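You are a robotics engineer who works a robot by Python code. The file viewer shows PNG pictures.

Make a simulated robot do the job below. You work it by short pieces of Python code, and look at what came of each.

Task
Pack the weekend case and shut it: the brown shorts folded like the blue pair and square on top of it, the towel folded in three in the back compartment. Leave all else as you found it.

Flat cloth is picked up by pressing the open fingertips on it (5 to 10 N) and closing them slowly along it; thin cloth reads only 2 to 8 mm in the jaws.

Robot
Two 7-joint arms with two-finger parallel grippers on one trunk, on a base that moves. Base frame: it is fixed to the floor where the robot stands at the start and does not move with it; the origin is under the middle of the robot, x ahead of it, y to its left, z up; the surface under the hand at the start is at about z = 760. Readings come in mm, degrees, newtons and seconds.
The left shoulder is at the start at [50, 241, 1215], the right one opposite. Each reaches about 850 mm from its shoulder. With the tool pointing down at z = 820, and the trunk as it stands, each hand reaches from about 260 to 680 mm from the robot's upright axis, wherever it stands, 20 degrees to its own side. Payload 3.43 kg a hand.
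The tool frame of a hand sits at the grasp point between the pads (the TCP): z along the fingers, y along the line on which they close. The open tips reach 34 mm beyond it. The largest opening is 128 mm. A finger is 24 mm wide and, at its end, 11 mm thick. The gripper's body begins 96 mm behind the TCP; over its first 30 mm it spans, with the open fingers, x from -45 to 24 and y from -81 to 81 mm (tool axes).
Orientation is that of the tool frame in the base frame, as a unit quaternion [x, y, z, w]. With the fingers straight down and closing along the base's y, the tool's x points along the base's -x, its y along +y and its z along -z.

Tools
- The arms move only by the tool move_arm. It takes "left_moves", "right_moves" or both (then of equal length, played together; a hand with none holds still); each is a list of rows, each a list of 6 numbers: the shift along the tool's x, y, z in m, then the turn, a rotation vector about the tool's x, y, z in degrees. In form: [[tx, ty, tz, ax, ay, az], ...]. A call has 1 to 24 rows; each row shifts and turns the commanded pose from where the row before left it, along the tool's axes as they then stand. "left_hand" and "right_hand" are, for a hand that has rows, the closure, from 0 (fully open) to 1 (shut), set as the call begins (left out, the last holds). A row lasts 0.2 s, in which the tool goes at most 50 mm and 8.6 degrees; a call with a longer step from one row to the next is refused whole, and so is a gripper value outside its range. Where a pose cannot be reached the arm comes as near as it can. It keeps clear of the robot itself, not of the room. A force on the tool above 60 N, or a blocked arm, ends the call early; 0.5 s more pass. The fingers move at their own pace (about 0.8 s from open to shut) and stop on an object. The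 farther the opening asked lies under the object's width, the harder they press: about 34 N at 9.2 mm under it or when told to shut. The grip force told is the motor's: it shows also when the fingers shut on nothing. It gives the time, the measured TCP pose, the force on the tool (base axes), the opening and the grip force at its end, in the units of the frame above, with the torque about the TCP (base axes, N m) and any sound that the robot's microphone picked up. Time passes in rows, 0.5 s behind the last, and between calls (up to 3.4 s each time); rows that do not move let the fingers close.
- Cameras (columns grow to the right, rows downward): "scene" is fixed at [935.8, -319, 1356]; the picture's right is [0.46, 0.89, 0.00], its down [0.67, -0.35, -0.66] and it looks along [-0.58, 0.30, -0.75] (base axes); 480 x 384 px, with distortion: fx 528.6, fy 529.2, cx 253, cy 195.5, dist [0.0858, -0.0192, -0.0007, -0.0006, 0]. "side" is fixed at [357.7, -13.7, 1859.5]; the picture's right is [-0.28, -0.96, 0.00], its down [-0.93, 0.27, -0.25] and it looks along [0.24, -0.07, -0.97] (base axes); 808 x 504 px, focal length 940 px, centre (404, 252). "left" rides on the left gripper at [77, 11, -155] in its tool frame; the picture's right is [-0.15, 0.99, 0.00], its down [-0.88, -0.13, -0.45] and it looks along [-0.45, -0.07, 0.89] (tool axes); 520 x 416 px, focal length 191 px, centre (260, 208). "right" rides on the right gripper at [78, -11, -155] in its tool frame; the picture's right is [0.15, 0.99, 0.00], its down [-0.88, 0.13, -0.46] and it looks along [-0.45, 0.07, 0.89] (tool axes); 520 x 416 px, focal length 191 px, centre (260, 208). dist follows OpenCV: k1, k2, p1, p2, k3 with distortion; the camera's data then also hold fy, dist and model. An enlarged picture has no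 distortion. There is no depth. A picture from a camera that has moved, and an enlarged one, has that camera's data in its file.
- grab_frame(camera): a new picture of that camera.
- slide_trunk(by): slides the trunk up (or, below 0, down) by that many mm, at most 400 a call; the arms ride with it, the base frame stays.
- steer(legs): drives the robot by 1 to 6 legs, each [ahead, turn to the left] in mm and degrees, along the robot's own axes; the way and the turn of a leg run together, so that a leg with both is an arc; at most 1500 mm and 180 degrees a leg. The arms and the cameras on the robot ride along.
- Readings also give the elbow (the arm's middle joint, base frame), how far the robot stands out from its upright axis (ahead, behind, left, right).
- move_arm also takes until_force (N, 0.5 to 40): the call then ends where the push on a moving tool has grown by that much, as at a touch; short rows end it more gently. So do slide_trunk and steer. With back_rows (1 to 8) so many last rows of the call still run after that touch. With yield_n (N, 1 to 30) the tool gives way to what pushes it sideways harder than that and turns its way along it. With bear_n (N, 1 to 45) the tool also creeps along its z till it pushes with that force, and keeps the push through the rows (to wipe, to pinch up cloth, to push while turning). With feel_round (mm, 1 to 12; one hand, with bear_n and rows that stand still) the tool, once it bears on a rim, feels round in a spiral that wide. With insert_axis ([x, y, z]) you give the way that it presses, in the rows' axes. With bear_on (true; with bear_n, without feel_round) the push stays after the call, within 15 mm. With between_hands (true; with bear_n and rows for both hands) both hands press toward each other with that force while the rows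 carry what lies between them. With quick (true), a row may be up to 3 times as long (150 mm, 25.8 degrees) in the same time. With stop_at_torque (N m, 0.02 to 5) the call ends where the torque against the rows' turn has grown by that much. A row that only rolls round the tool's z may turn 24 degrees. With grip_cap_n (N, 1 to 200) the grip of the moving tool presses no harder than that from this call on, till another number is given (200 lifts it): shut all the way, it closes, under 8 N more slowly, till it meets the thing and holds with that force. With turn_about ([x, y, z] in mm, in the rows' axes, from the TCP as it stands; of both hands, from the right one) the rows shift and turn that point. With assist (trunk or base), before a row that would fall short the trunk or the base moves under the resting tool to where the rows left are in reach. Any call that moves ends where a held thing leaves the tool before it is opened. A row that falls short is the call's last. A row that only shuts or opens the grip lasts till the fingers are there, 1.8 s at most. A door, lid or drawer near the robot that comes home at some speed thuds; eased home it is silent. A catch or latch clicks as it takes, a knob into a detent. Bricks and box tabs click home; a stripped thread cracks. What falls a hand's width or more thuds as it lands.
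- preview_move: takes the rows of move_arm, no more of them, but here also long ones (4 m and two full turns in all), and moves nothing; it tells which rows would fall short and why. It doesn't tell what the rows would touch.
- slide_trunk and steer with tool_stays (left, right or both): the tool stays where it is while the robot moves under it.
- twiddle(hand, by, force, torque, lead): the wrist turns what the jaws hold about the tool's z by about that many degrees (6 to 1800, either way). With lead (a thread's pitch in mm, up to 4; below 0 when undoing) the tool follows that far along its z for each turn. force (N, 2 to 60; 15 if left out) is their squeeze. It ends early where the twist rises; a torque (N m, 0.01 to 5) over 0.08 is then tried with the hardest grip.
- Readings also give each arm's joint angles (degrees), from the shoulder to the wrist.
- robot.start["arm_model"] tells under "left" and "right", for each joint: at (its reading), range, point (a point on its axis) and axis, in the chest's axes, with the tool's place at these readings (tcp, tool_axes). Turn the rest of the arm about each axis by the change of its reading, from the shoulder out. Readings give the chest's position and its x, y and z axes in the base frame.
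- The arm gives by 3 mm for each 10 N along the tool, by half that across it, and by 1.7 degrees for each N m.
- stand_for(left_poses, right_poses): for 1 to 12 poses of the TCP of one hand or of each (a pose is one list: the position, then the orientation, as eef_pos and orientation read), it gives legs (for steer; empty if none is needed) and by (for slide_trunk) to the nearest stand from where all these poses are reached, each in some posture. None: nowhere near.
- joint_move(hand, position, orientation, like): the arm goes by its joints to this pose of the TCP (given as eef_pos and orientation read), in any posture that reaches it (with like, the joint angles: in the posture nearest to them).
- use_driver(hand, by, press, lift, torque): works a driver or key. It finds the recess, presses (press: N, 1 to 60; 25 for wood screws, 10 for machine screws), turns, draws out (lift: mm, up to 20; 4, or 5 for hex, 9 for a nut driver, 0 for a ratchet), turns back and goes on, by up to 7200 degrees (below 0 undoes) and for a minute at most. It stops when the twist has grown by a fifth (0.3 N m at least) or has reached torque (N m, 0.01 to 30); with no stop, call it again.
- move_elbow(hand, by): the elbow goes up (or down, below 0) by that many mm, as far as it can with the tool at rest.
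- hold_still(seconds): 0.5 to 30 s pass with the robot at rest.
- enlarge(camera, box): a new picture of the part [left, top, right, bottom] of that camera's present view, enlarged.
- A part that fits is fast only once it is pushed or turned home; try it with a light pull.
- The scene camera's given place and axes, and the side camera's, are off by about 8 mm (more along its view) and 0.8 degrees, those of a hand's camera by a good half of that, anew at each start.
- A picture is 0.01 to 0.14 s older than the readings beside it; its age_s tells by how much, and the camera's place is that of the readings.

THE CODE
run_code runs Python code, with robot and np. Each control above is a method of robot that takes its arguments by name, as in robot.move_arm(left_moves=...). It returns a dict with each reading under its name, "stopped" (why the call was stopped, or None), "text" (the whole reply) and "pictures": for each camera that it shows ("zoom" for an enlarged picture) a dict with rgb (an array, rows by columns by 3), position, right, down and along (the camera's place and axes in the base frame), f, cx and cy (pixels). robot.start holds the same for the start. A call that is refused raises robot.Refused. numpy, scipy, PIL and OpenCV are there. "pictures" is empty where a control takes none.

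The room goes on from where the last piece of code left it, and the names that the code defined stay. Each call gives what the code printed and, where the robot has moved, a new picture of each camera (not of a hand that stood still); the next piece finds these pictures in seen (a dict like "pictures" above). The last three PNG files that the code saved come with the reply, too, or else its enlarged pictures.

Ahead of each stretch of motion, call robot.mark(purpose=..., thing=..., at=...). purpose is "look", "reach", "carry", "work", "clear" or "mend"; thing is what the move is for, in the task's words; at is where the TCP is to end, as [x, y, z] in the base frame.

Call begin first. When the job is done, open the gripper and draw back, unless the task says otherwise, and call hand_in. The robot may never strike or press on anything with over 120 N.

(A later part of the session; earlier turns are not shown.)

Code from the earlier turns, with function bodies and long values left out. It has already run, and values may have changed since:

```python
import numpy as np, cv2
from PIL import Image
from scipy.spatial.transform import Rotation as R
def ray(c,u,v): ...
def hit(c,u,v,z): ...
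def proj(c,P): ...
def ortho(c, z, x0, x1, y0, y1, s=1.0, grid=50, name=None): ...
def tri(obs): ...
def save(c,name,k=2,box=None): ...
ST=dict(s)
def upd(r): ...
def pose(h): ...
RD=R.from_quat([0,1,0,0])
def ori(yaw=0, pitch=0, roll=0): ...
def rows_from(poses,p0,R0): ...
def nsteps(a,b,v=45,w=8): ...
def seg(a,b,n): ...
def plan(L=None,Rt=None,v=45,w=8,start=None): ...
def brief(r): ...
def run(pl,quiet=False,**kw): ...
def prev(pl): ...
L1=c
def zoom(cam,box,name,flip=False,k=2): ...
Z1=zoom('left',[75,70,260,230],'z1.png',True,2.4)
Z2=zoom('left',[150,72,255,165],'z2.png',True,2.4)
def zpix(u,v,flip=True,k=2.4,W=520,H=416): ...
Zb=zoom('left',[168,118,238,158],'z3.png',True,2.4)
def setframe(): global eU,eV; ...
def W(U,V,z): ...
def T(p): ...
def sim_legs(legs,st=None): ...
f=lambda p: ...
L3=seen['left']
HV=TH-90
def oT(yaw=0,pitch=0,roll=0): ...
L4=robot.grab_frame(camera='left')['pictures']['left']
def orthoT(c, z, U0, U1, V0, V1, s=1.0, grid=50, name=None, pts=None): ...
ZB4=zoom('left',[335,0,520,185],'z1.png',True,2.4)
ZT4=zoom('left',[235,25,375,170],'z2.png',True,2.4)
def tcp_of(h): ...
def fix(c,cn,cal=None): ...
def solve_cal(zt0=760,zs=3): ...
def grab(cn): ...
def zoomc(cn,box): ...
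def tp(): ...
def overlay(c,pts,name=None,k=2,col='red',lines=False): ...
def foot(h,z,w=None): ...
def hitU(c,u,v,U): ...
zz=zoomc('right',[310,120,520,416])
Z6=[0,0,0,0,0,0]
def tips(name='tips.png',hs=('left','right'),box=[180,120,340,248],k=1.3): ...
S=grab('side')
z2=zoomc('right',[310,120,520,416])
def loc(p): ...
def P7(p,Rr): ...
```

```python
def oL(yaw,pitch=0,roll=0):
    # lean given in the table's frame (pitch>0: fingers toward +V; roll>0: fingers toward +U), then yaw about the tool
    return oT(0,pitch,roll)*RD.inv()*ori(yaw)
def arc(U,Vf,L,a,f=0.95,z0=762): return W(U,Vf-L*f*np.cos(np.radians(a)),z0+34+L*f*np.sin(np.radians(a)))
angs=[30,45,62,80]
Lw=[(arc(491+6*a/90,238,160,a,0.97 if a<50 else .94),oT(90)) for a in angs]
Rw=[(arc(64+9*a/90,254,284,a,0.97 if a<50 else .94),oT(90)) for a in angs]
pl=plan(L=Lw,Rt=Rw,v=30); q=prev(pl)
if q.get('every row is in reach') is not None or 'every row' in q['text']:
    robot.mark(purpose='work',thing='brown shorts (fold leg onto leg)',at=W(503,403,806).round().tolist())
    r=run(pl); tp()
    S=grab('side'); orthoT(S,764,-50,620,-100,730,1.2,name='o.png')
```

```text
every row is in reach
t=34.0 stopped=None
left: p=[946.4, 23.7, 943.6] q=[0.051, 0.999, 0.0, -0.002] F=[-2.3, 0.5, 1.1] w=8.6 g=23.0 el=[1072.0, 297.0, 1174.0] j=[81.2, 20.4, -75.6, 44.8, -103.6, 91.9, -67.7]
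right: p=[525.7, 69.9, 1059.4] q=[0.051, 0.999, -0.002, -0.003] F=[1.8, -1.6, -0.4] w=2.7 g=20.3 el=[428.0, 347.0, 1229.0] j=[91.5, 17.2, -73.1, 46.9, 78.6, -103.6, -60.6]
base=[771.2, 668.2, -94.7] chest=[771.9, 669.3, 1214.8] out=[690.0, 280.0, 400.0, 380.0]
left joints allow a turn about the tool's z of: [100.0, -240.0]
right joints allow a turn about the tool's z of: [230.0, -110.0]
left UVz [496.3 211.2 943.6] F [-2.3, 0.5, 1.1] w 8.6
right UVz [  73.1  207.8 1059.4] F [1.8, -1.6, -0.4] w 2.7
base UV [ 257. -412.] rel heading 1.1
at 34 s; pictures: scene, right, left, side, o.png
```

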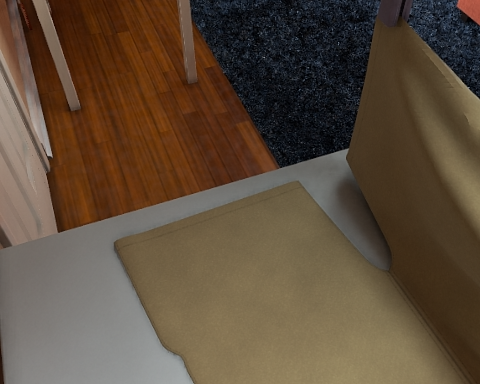

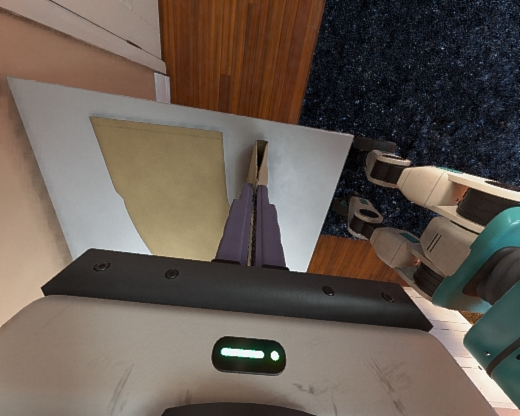

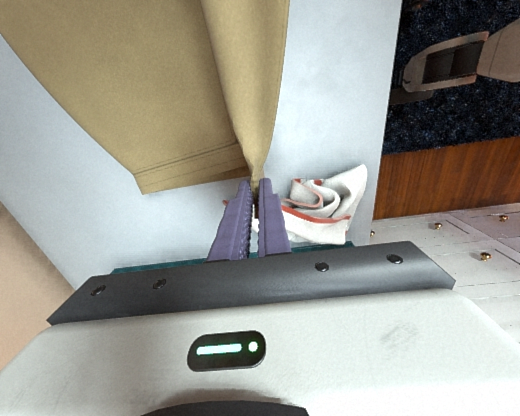

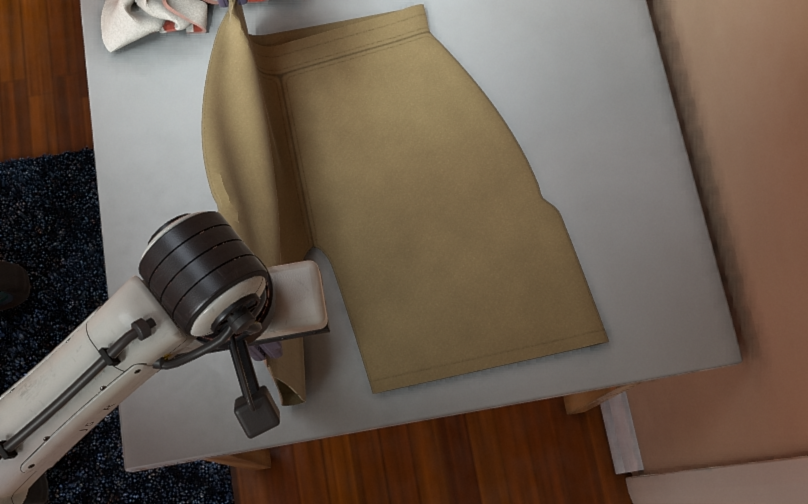

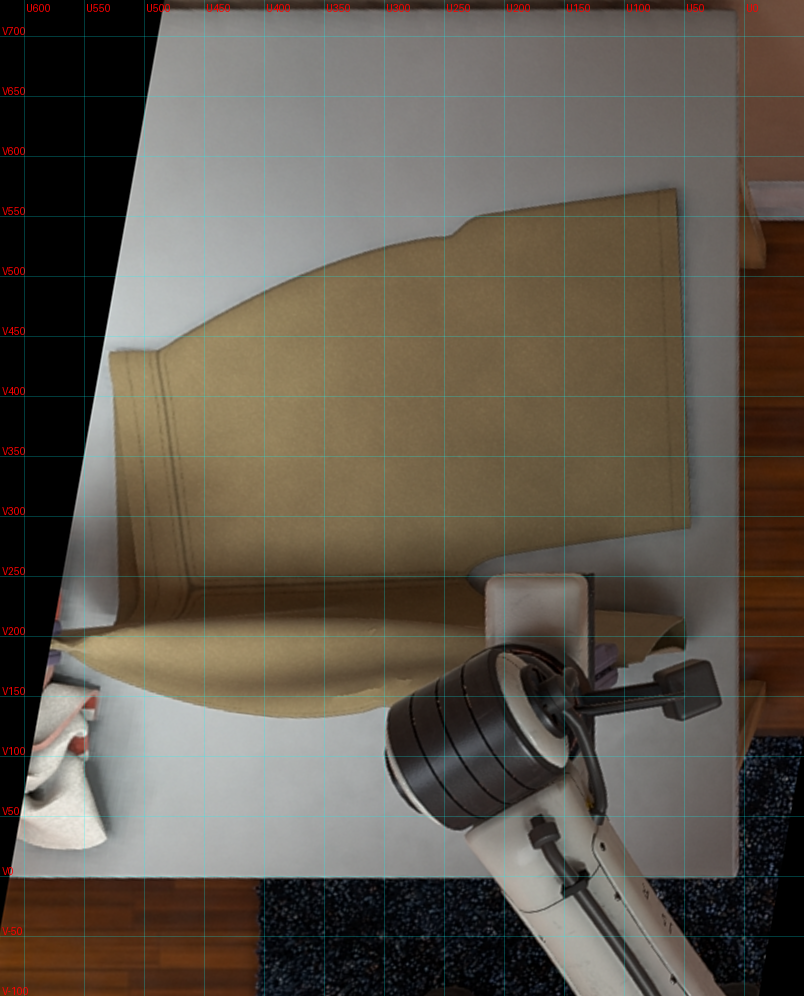

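```python
e=sim_legs([[245,9]])[-1]; print(T(e[:2]),e[2]-HV)
r=upd(robot.steer(legs=[[245,9]],tool_stays='both')); brief(r); tp()
```

```text
[ 280.73601746 -168.68636191] 10.099999999999767
t=40.7 stopped=None
left: p=[947.6, 22.3, 943.8] q=[0.047, 0.999, 0.001, 0.002] F=[-1.7, -0.2, 0.4] w=8.6 g=23.5 el=[1211.0, 162.0, 1146.0] j=[72.3, 39.0, -76.1, 111.4, -101.8, 97.5, -29.6]
right: p=[527.2, 67.7, 1058.7] q=[0.048, 0.999, 0.001, -0.002] F=[1.7, -1.6, 0.5] w=2.7 g=20.4 el=[270.0, 191.0, 1201.0] j=[79.7, 65.2, -61.5, 129.1, 99.0, -107.7, -16.1]
base=[767.7, 420.6, -85.6] chest=[769.7, 423.0, 1218.2] out=[480.0, 280.0, 480.0, 580.0]
left UVz [497.6 212.5 943.8] F [-1.7, -0.2, 0.4] w 8.6
right UVz [  74.8  209.8 1058.7] F [1.7, -1.6, 0.5] w 2.7
base UV [ 278. -166.] rel heading 10.2
at 41 s; pictures: scene, side
```

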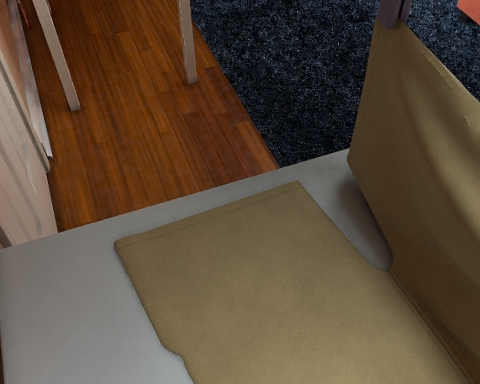

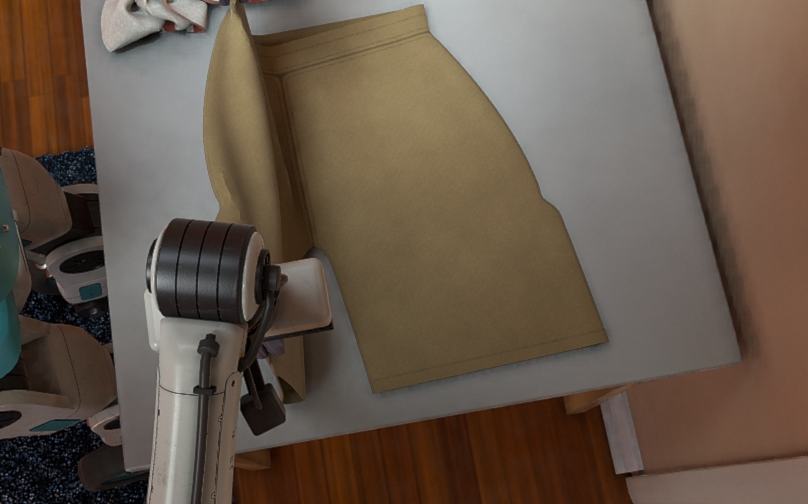

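```python
def tipP(U,V,h,Rr,z0=762): 
    return (W(U,V,z0+h)-Rr.apply([0,0,34]),Rr)
Lw=[tipP(U,V,h,oL(90,p)) for U,V,h,p in[(498,258,146,0),(499,302,116,0),(501,345,76,0),(502,378,40,0),(503,395,20,0)]]
Rw=[tipP(U,V,h,oL(90,p)) for U,V,h,p in[(75,290,258,0),(77,360,208,1),(79,430,135,3),(81,495,65,6),(82,532,22,9)]]
pl=plan(L=Lw,Rt=Rw,v=28); q=prev(pl)
if 'every row' in q['text']:
    r=run(pl); tp()
    S=grab('side'); orthoT(S,768,-50,620,100,730,1.5,name='o.png'); tips(box=[110,40,400,272])
```

```text
every row is in reach
t=45.3 stopped=None
left: p=[934.0, -159.6, 816.2] q=[0.051, 0.999, 0.0, -0.002] F=[-2.7, 1.5, 2.0] w=8.6 g=23.1 el=[1067.0, 103.0, 1113.0] j=[69.6, 9.6, -80.8, 44.2, -107.9, 79.4, -65.5]
right: p=[503.2, -248.3, 818.6] q=[0.051, 0.996, -0.078, -0.001] F=[1.1, -0.2, 0.4] w=2.7 g=20.4 el=[444.0, 75.0, 1117.0] j=[68.7, 24.0, -74.1, 36.7, 69.6, -70.1, -67.5]
base=[767.7, 420.5, -85.6] chest=[769.8, 423.0, 1218.0] out=[700.0, 280.0, 340.0, 410.0]
left joints allow a turn about the tool's z of: [100.0, -240.0]
right joints allow a turn about the tool's z of: [240.0, -100.0]
left UVz [502.5 394.8 816.2] F [-2.7, 1.5, 2.0] w 8.6
right UVz [ 82.8 526.6 818.6] F [1.1, -0.2, 0.4] w 2.7
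base UV [ 278. -165.] rel heading 10.2
at 46 s; pictures: scene, right, left, side, o.png, tips.png
```

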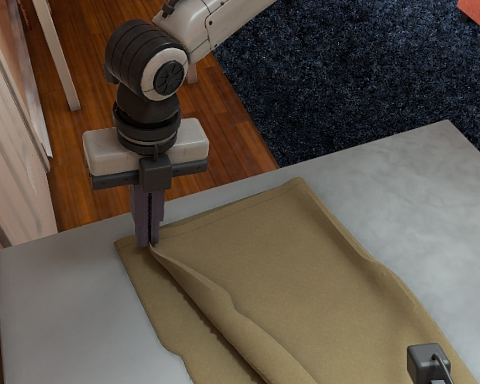

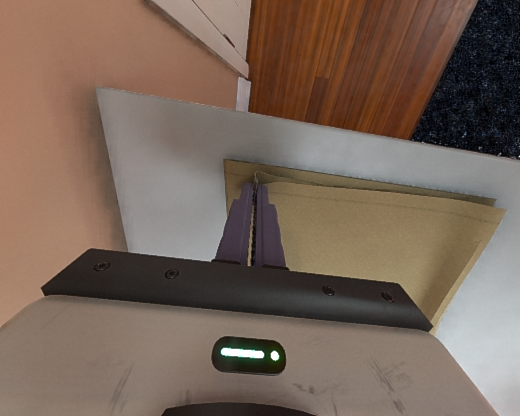

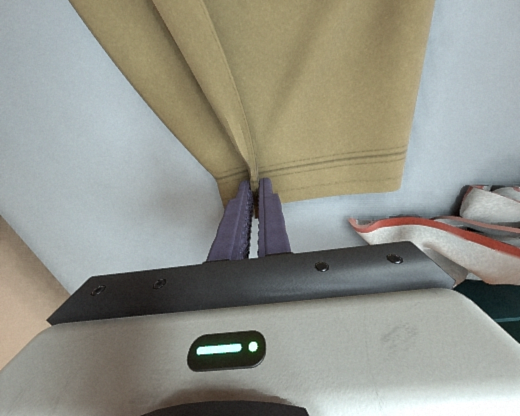

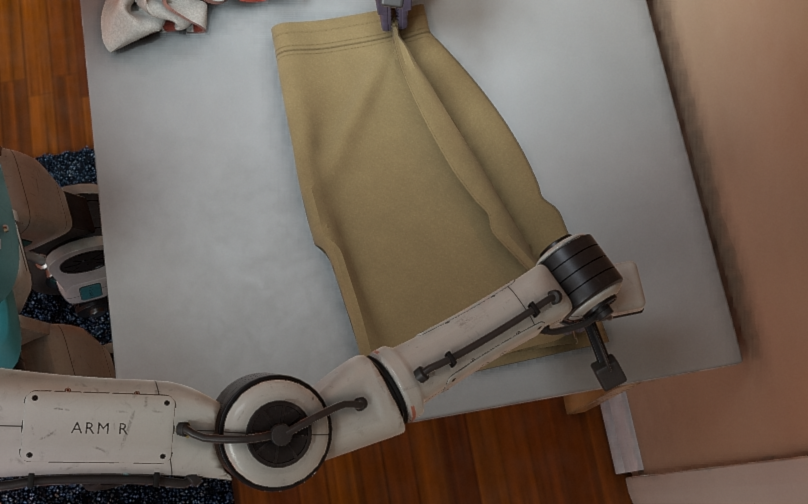

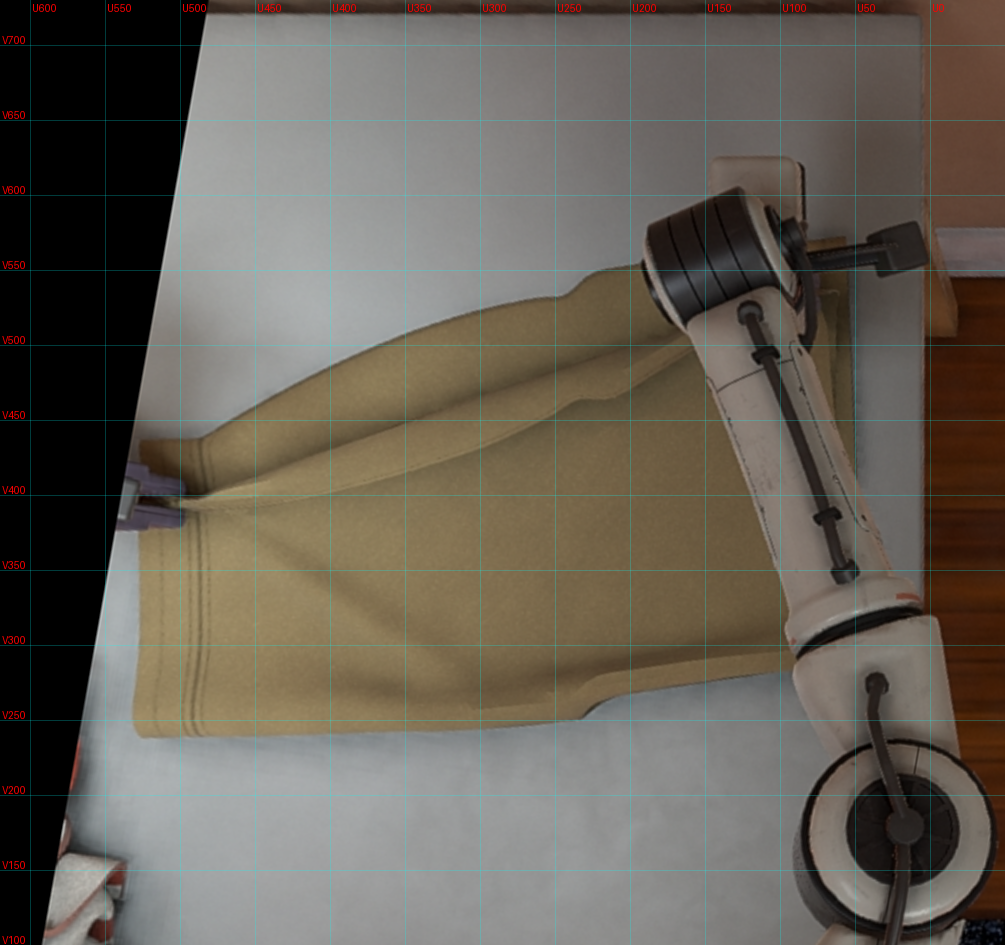

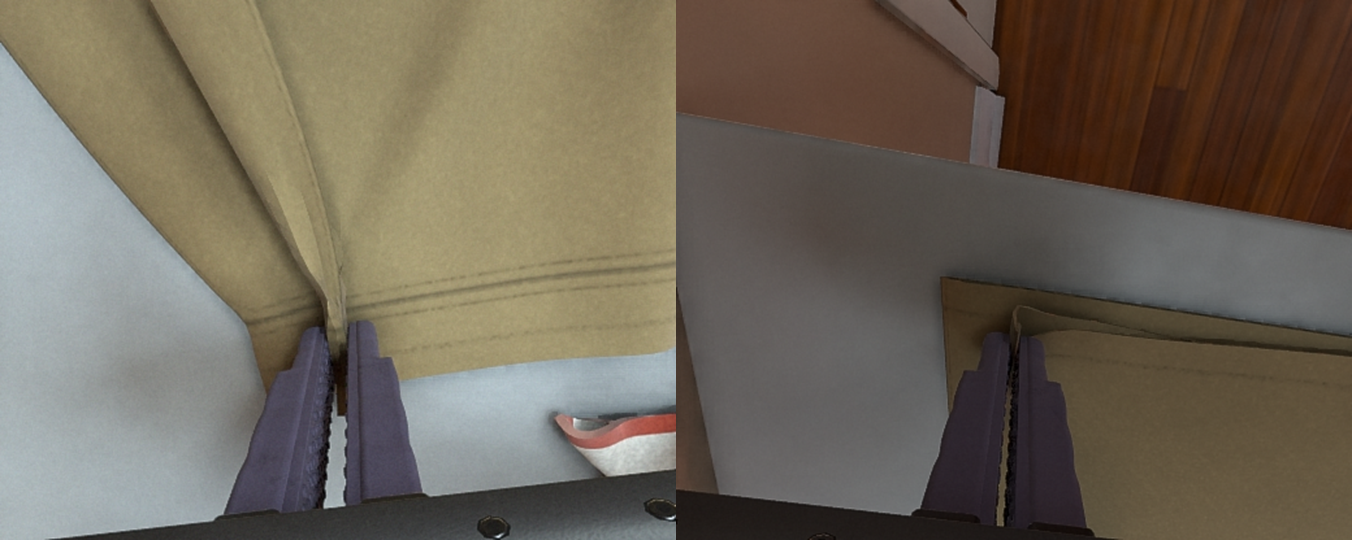

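```python
r=run(plan(L=[tipP(499,399,17,oL(90,0))],Rt=[tipP(75,540,17,oL(90,11))],v=8),quiet=True)
robot.mark(purpose='clear',thing='brown shorts (let go of the first fold)',at=W(499,415,860).round().tolist())
r=upd(robot.move_arm(left_moves=[Z6]*3,right_moves=[Z6]*3,left_hand=0.5,right_hand=0.5)); tp()
tips(box=[110,40,400,272])
```

```text
left UVz [499.7 399.6 813. ] F [-0.8, -1.8, 2.4] w 63.6
right UVz [ 74.5 533.3 811.6] F [0.1, -0.7, 0.5] w 63.6
base UV [ 278. -165.] rel heading 10.2
at 49 s; pictures: scene, right, left, side, tips.png
```

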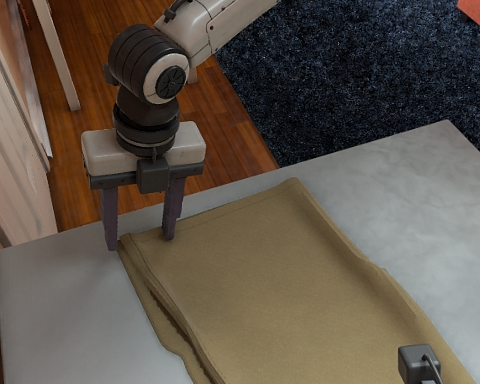

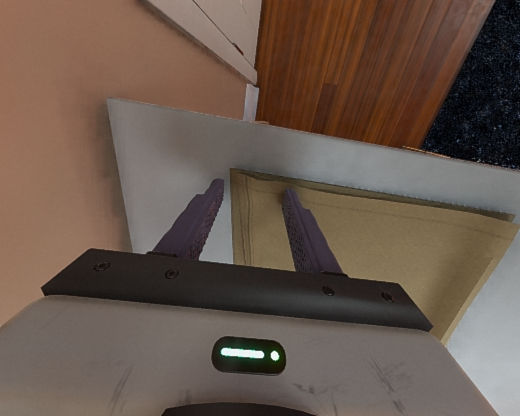

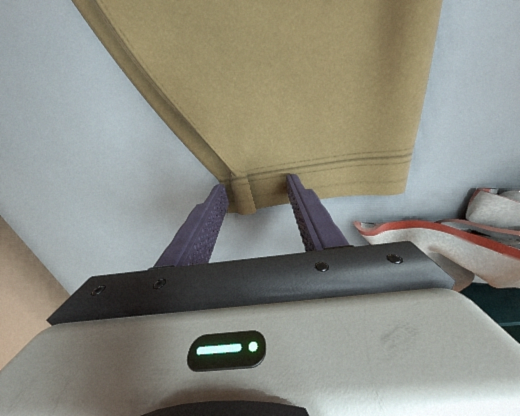

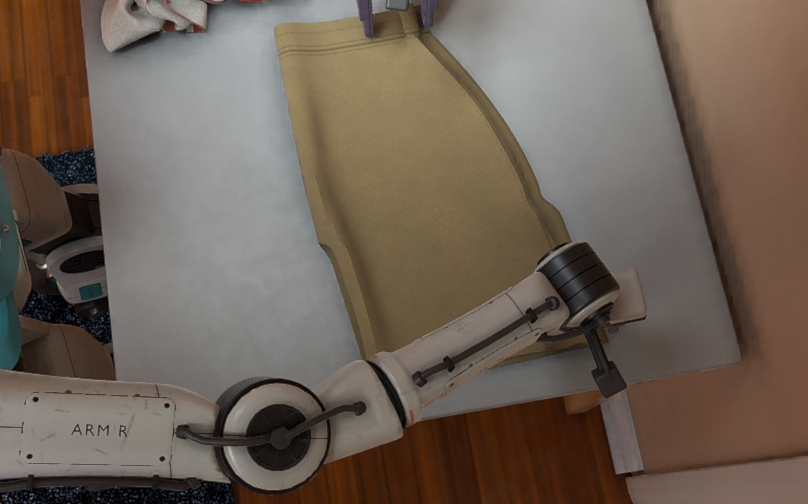

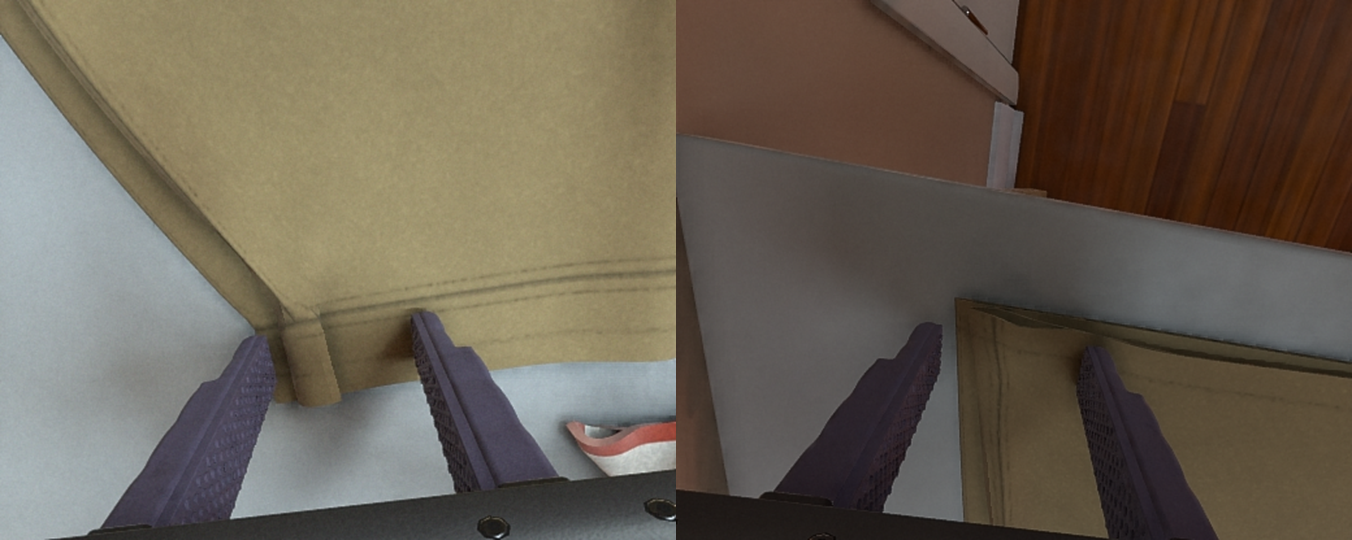

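```python
a=zoomc('left',[200,150,300,230]); save(a,'za.png',2)
b=zoomc('side',[350,0,470,75]); save(b,'zb.png',1.3)
c=zoomc('scene',[90,170,400,384]); save(c,'zc.png',2.2)
```

```text
at 49 s; pictures: za.png, zb.png, zc.png
```

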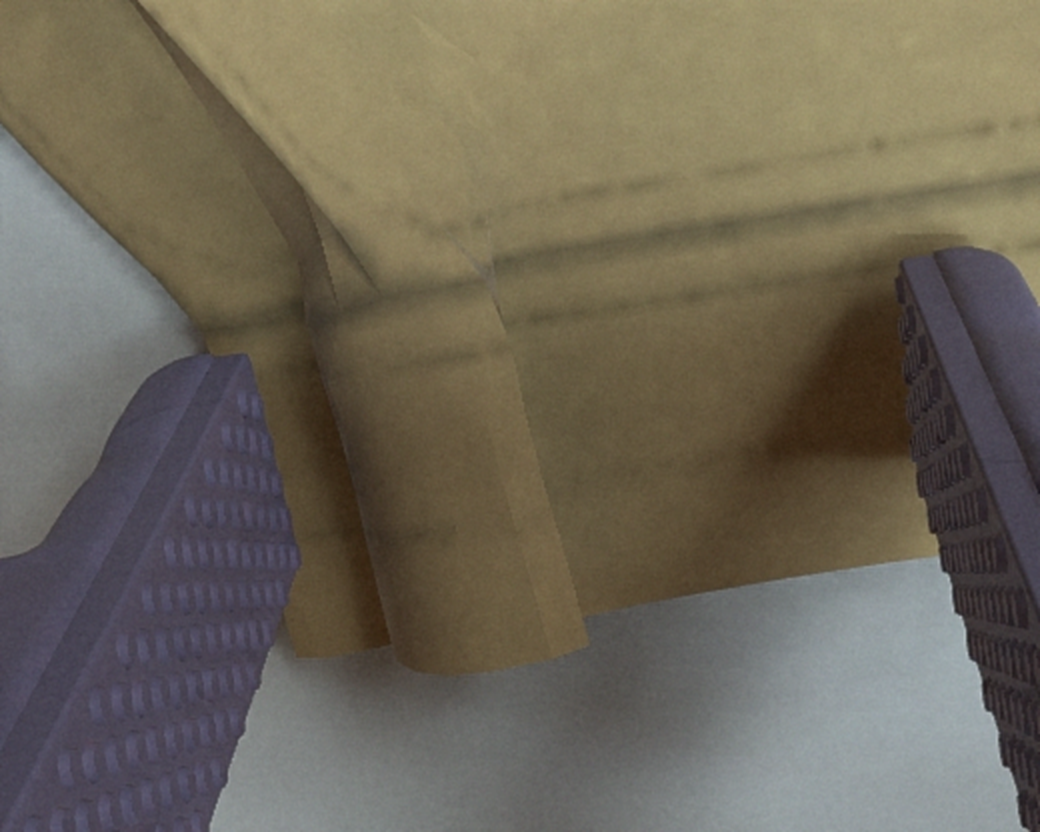

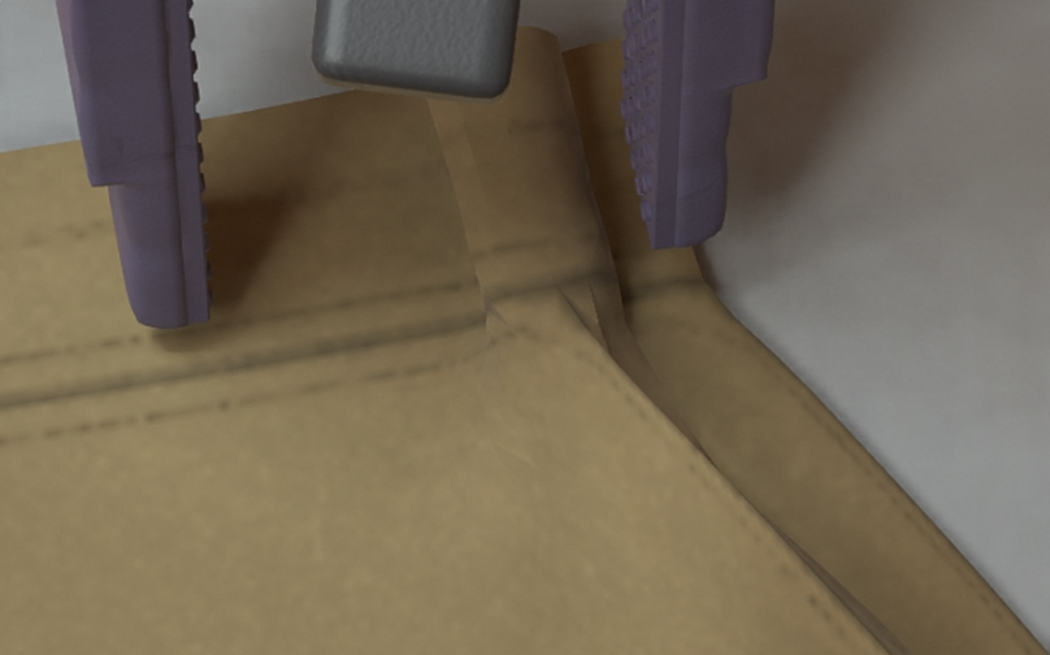

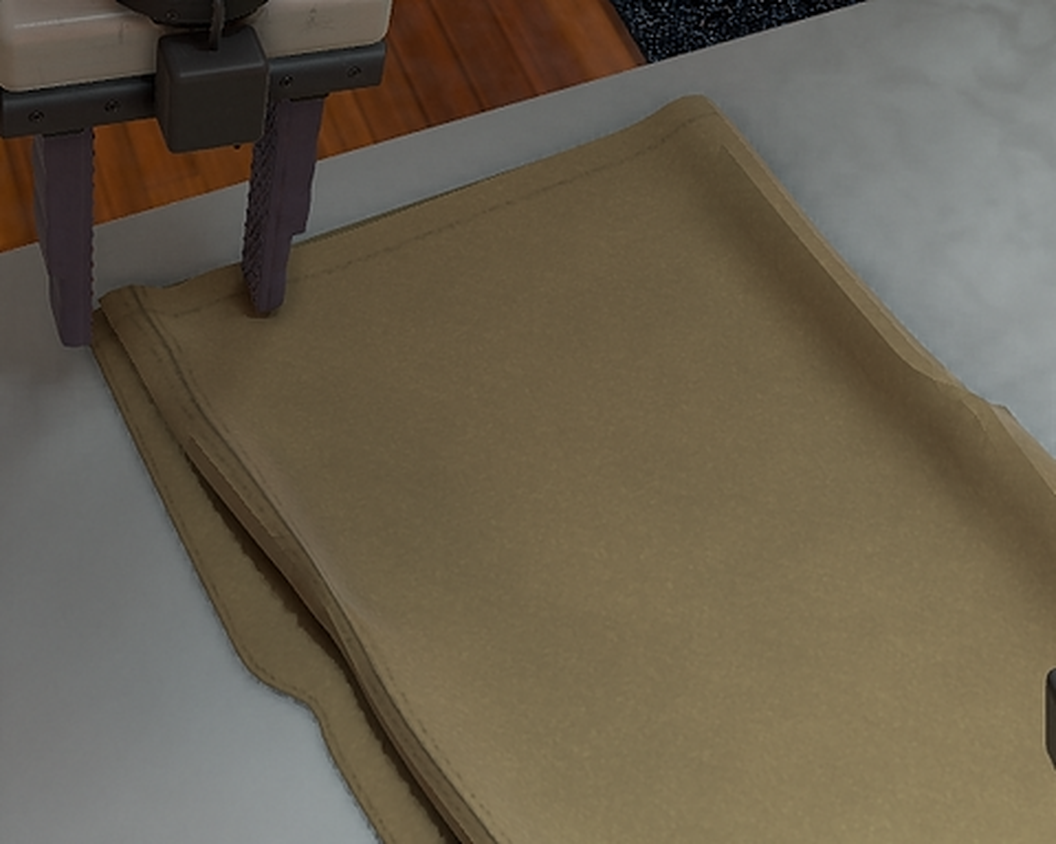

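```python
robot.mark(purpose='work',thing='brown shorts (stroke the curled waist corner flat)',at=W(502,462,815).round().tolist())
Lw=[(W(502,430,812),oL(90,4)),(W(502,462,812),oL(90,10)),(W(495,466,860),oL(90,12))]
Rw=[(W(75,535,835),oL(90,11)),(W(78,533,860),oL(90,11)),(W(85,525,885),oL(90,11))]
pl=plan(L=Lw,Rt=Rw,v=14); q=prev(pl)
if 'every row' in q['text']:
    r=run(pl); tp()
    S=grab('side'); orthoT(S,768,-50,620,100,730,1.5,name='o.png'); tips(box=[110,40,400,272])
    c=zoomc('scene',[90,170,400,384]); save(c,'zc.png',2.2)
```

```text
every row is in reach
t=50.9 stopped=None
left: p=[919.4, -229.1, 859.9] q=[0.05, 0.993, -0.103, -0.003] F=[-1.7, -1.0, 0.5] w=63.6 g=0.2 el=[1041.0, 92.0, 1138.0] j=[74.5, 4.7, -81.0, 36.2, -110.1, 71.2, -67.4]
right: p=[504.9, -246.9, 884.7] q=[0.05, 0.994, -0.095, -0.004] F=[1.2, -0.6, 0.7] w=63.6 g=0.1 el=[410.0, 80.0, 1143.0] j=[73.3, 31.0, -75.0, 51.2, 69.8, -76.2, -60.3]
base=[767.7, 420.5, -85.6] chest=[769.9, 422.9, 1217.4] out=[710.0, 280.0, 310.0, 450.0]
left joints allow a turn about the tool's z of: [100.0, -240.0]
right joints allow a turn about the tool's z of: [240.0, -110.0]
left UVz [495.  465.5 859.9] F [-1.7, -1.0, 0.5] w 63.6
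right UVz [ 84.4 525.1 884.7] F [1.2, -0.6, 0.7] w 63.6
base UV [ 278. -165.] rel heading 10.2
at 51 s; pictures: scene, right, left, side, o.png, tips.png, zc.png
```

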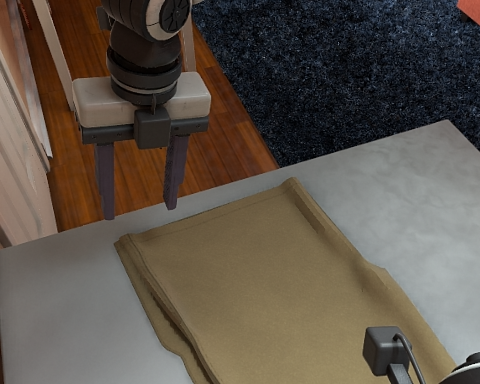

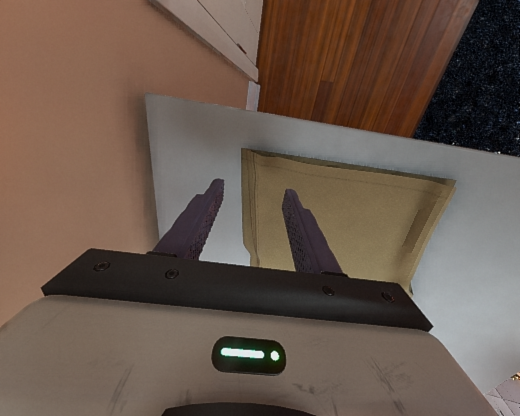

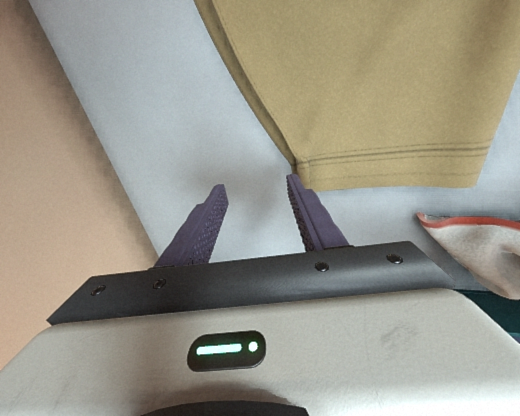

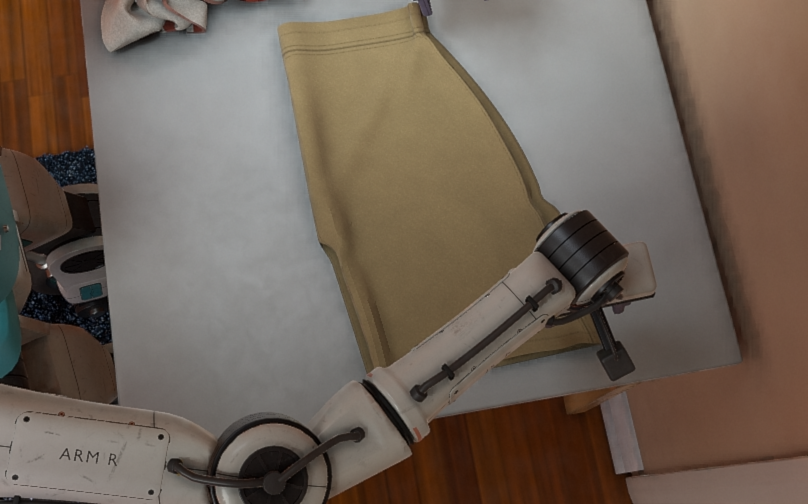

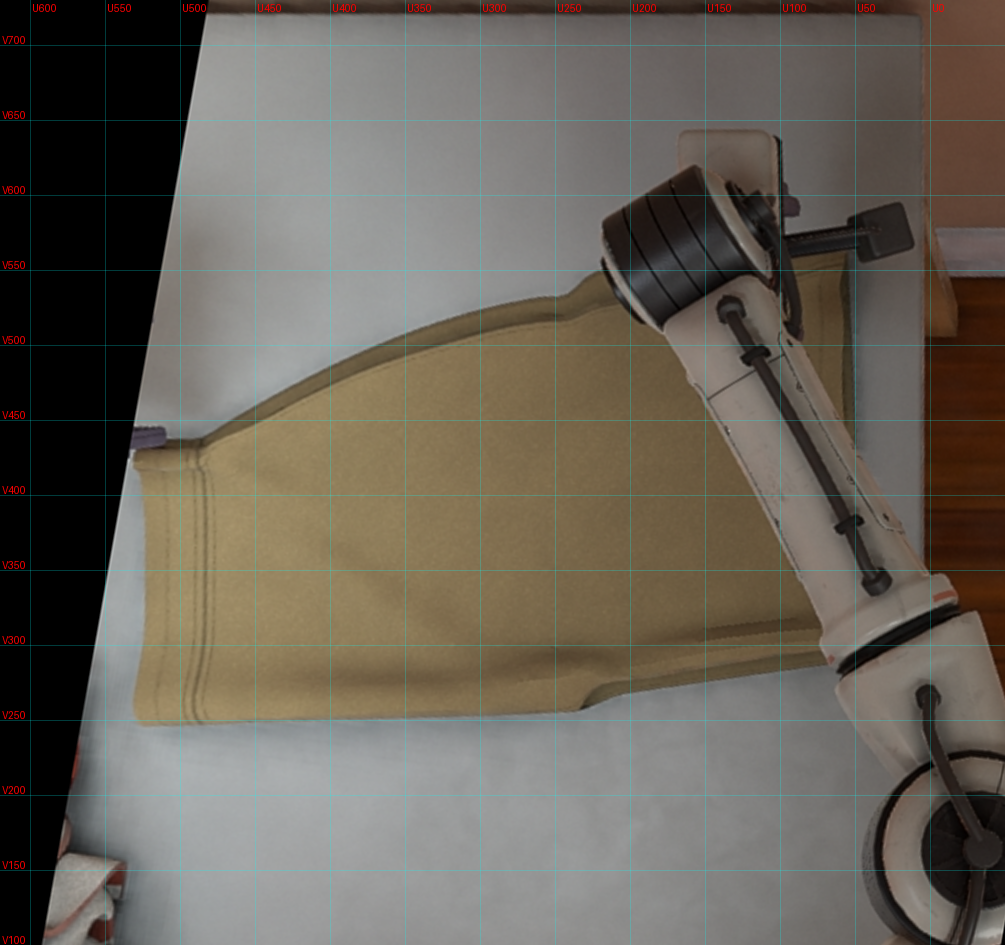

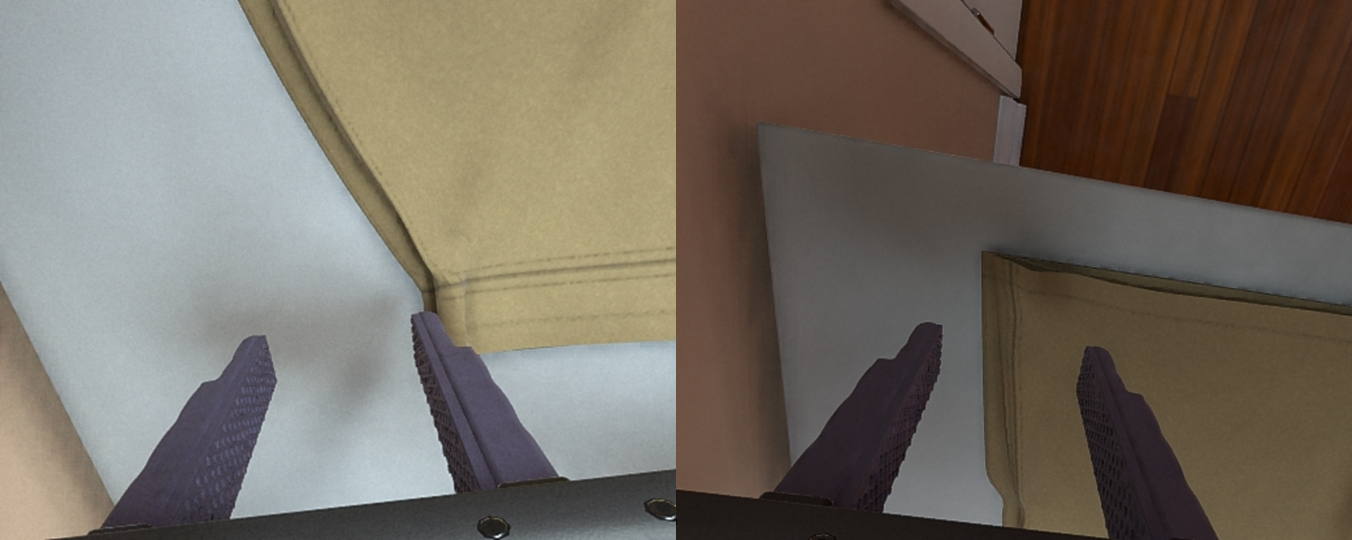

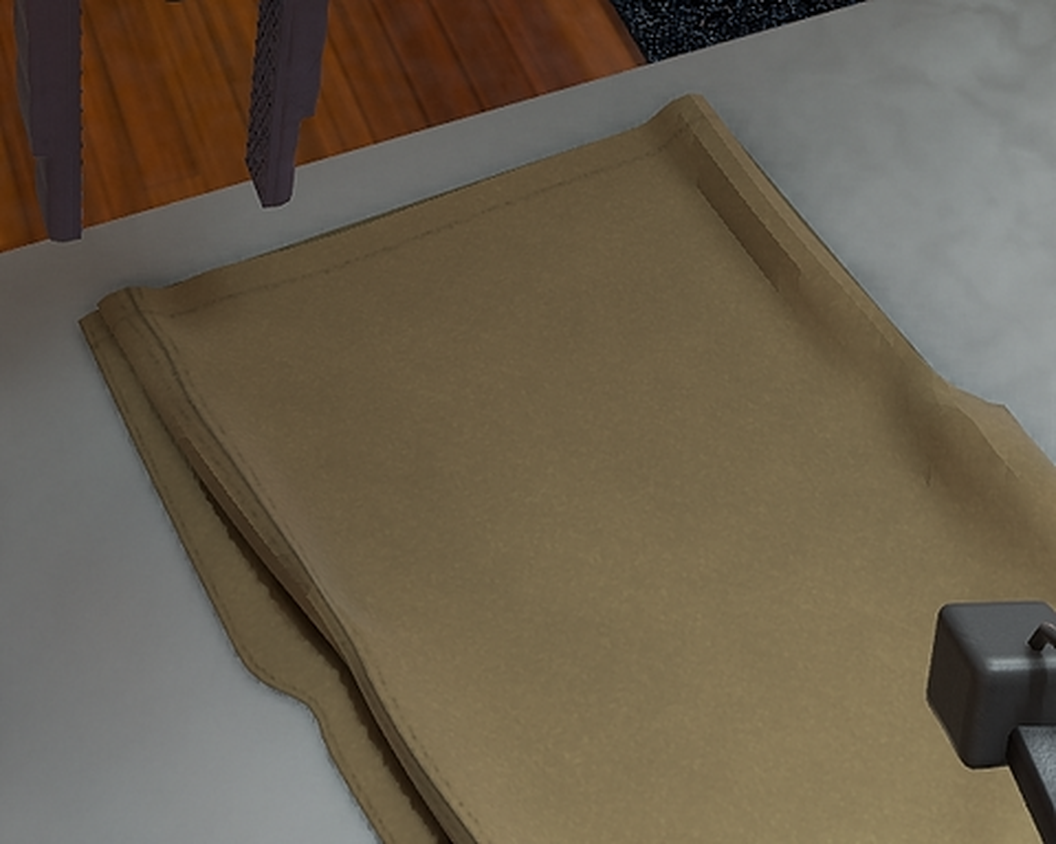

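```python
fZ1=fix(Z1,'left');fZb=fix(Zb,'left');fZB4=fix(ZB4,'left');fL3=fix(L3,'left');fL4=fix(L4,'left');fL1=fix(L1,'left');fZ2=fix(Z2,'left');fZT4=fix(ZT4,'left')
def t2(n,*obs):
    p,res=tri(list(obs)); print(n,T(p).round(),np.round(res,1)); return T(p)
def hitV(c,u,v,V):
    d=ray(c,u,v); p=np.array(c['position']); t=(V-T(p)[1])/(d[:2]@eV); return T(p+d*t)
Zp=lambda c,u,v:(c,*zpix(u,v))
t2('blue waist centre',Zp(fZb,1036,246),Zp(fZB4,260,158))
t2('blue waist outer',Zp(fZb,1178,585),Zp(fZB4,665,113))
t2('divider top far',Zp(fZb,1093,150),Zp(fZB4,201,106))
t2('case top near-right(U small,V small)',Zp(fZ1,181,654),Zp(fZB4,806,857))
t2('case bottom near',Zp(fZ1,188,738),Zp(fZB4,884,824))
t2('case top U small V big',Zp(fZ1,1131,655),(fL3,311,93))
t2('case top U big V big',Zp(fZ1,845,416),(fL3,404,89),(fL4,519-152/2.5,415-452/2.5))
t2('floor far corner',Zp(fZ1,842,477),(fL4,519-199/2.5,415-482/2.5))
for n,(u,v) in dict(fold_outer=(705,772),fold_mid=(0,890),hem=(845,222),hem2=(866,248),edge=(0,655)).items(): print(n,T(hit(fZB4,*zpix(u,v),780)).round())
print('fold/centre corner',T(hit(fZb,*zpix(170,255),780)).round())
for V in(36,):
    print('lid top near',hitV(*Zp(fZ1,176,66),V).round(),'lid bottom near',hitV(*Zp(fZ1,206,428),V).round(),'case hinge corner',hitV(*Zp(fZ1,207,440),V).round())
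print('lid top far',hitV(fL3,446,181,582).round(),'lid bottom far',hitV(fL3,406,90,582).round())
Image.fromarray(fL3['rgb']).crop((290,0,520,200)).rotate(180).resize((1150,1000),Image.LANCZOS).save('l3c.png')
```

```text
blue waist centre [1038.  339.  773.] [2.3 2.3]
blue waist outer [843. 332. 773.] [1.5 1.5]
divider top far [1054.  360.  796.] [1.7 1.7]
case top near-right(U small,V small) [699.  40. 824.] [0.4 0.4]
case bottom near [701.  39. 761.] [0.5 0.5]
case top U small V big [702. 588. 820.] [0.3 0.3]
case top U big V big [1076.  597.  811.] [3.  2.9 5.3]
floor far corner [1050.  582.  765.] [1.7 1.7]
fold_outer [759.  65. 780.]
fold_mid [995.  69. 780.]
hem [740. 260. 780.]
hem2 [728. 246. 780.]
edge [1036.  141.  780.]
fold/centre corner [1031.   69.  780.]
lid top near [1170.   36. 1166.] lid bottom near [1081.   36.  819.] case hinge corner [1078.   36.  808.]
lid top far [1126.  582. 1178.] lid bottom far [1064.  582.  825.]
at 51 s; pictures: l3c.png
```

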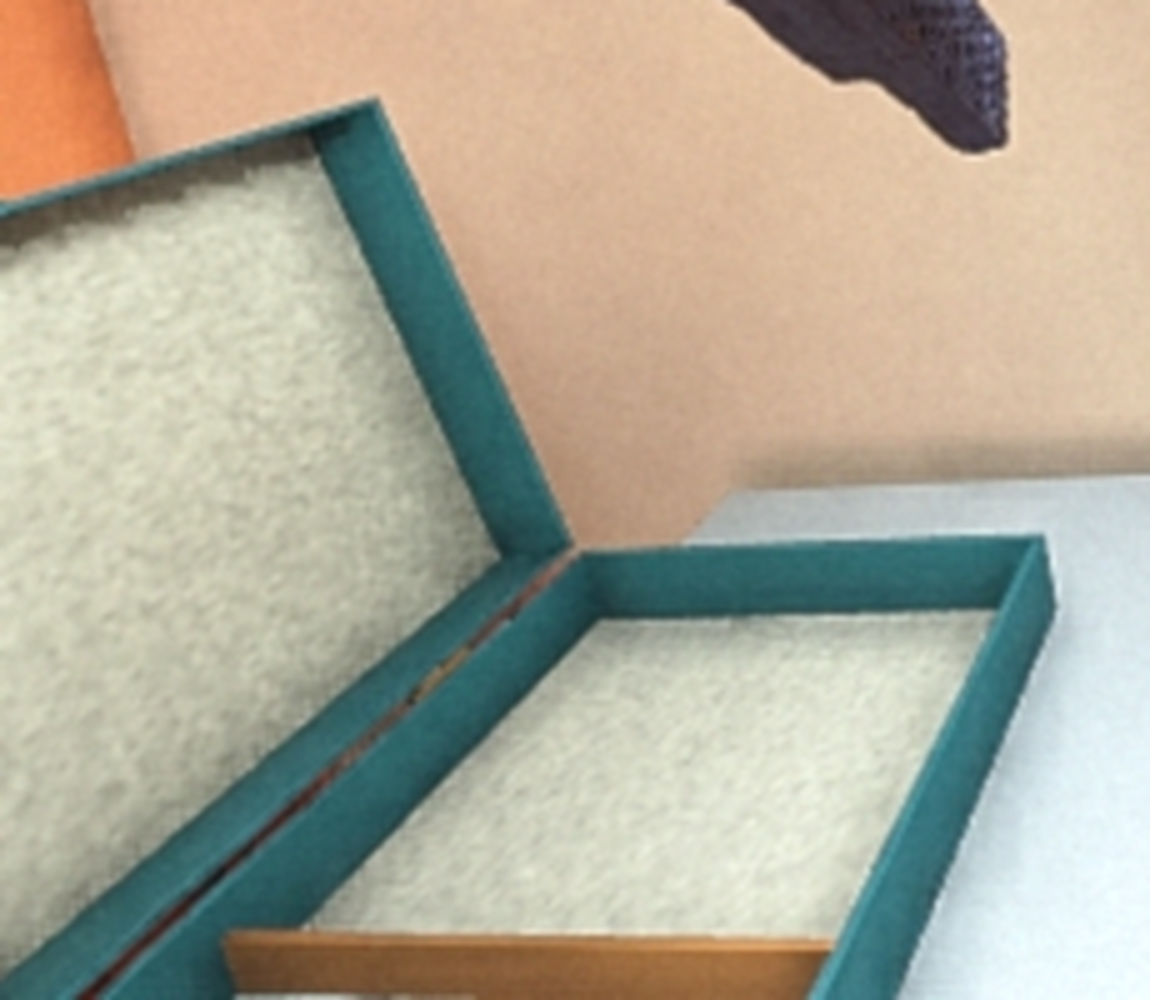

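```python
def tipQ(U,V,z,Rr): return (W(U,V,z)-Rr.apply([0,0,34]),Rr)
for pl_,pr_ in((0,10),(5,14),(8,18)):
    Lw=[tipQ(245,280,815,oL(181.5,pl_)),tipQ(245,280,770,oL(181.5,pl_))]
    Rw=[tipQ(251,500,815,oL(181.5,pr_)),tipQ(251,500,770,oL(181.5,pr_))]
    print(pl_,pr_); q=prev(plan(L=Lw,Rt=Rw))
```

```text
0 10
every row is in reach
5 14
every row is in reach
8 18
every row is in reach
at 51 s; pictures: scene, side
```

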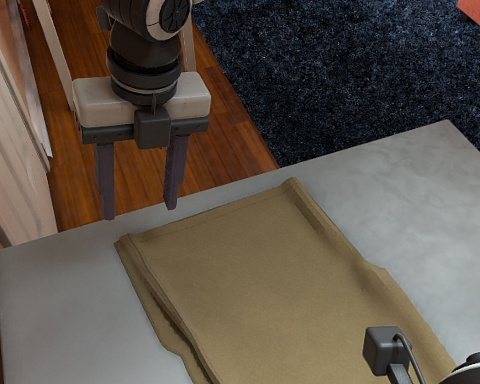

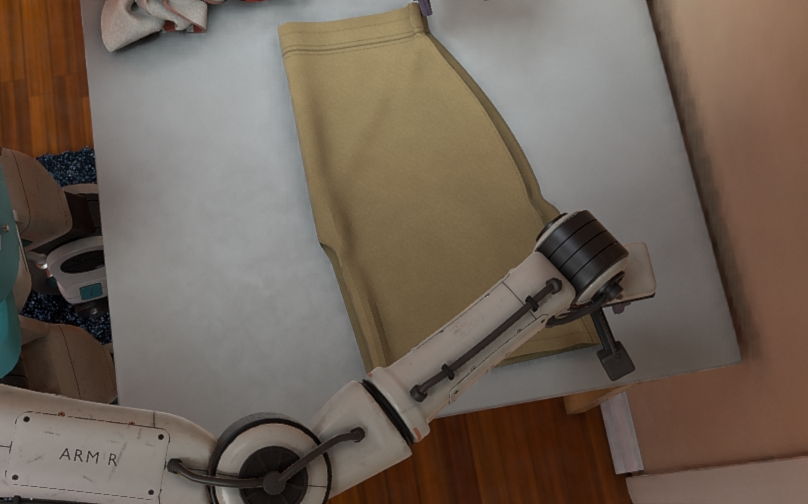

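```python
PL=(245,297);PR=(250.5,495); OL=oL(181.5,5); OR=oL(181.5,9)
pl=plan(L=[tipQ(*PL,815,OL)],Rt=[tipQ(*PR,815,OR)]); q=prev(pl)
if 'every row' in q['text']:
    robot.mark(purpose='reach',thing='brown shorts (cross fold line)',at=tipQ(*PL,772,OL)[0].round().tolist())
    r=run(pl,left_hand=0.335,right_hand=0.335); tp()
    a=overlay(zoomc('left',[110,60,400,292]),foot('left',772),k=1.3); b=overlay(zoomc('right',[110,60,400,292]),foot('right',772),k=1.3)
    Image.fromarray(np.hstack([np.array(a),np.array(b)])).save('land.png')
```

```text
every row is in reach
t=53.8 stopped=None
left: p=[688.0, -33.3, 848.0] q=[-0.681, 0.731, -0.032, -0.032] F=[-1.0, 0.3, 0.5] w=84.6 g=0.0 el=[960.0, 117.0, 1080.0] j=[62.0, -10.0, -78.3, 65.5, -126.6, 90.4, 63.5]
right: p=[673.9, -228.2, 848.9] q=[-0.68, 0.729, -0.053, -0.059] F=[0.0, -0.3, 1.2] w=85.4 g=0.0 el=[515.0, 57.0, 1135.0] j=[74.0, 10.9, -84.0, 43.5, 70.6, -73.9, -137.6]
base=[767.7, 420.5, -85.6] chest=[769.7, 422.9, 1218.3] out=[710.0, 280.0, 300.0, 340.0]
left joints allow a turn about the tool's z of: [240.0, -100.0]
right joints allow a turn about the tool's z of: [320.0, -30.0]
left UVz [245. 294. 848.] F [-1.0, 0.3, 0.5] w 84.6
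right UVz [250.6 489.4 848.9] F [0.0, -0.3, 1.2] w 85.4
base UV [ 278. -165.] rel heading 10.2
at 54 s; pictures: scene, right, left, side, land.png
```

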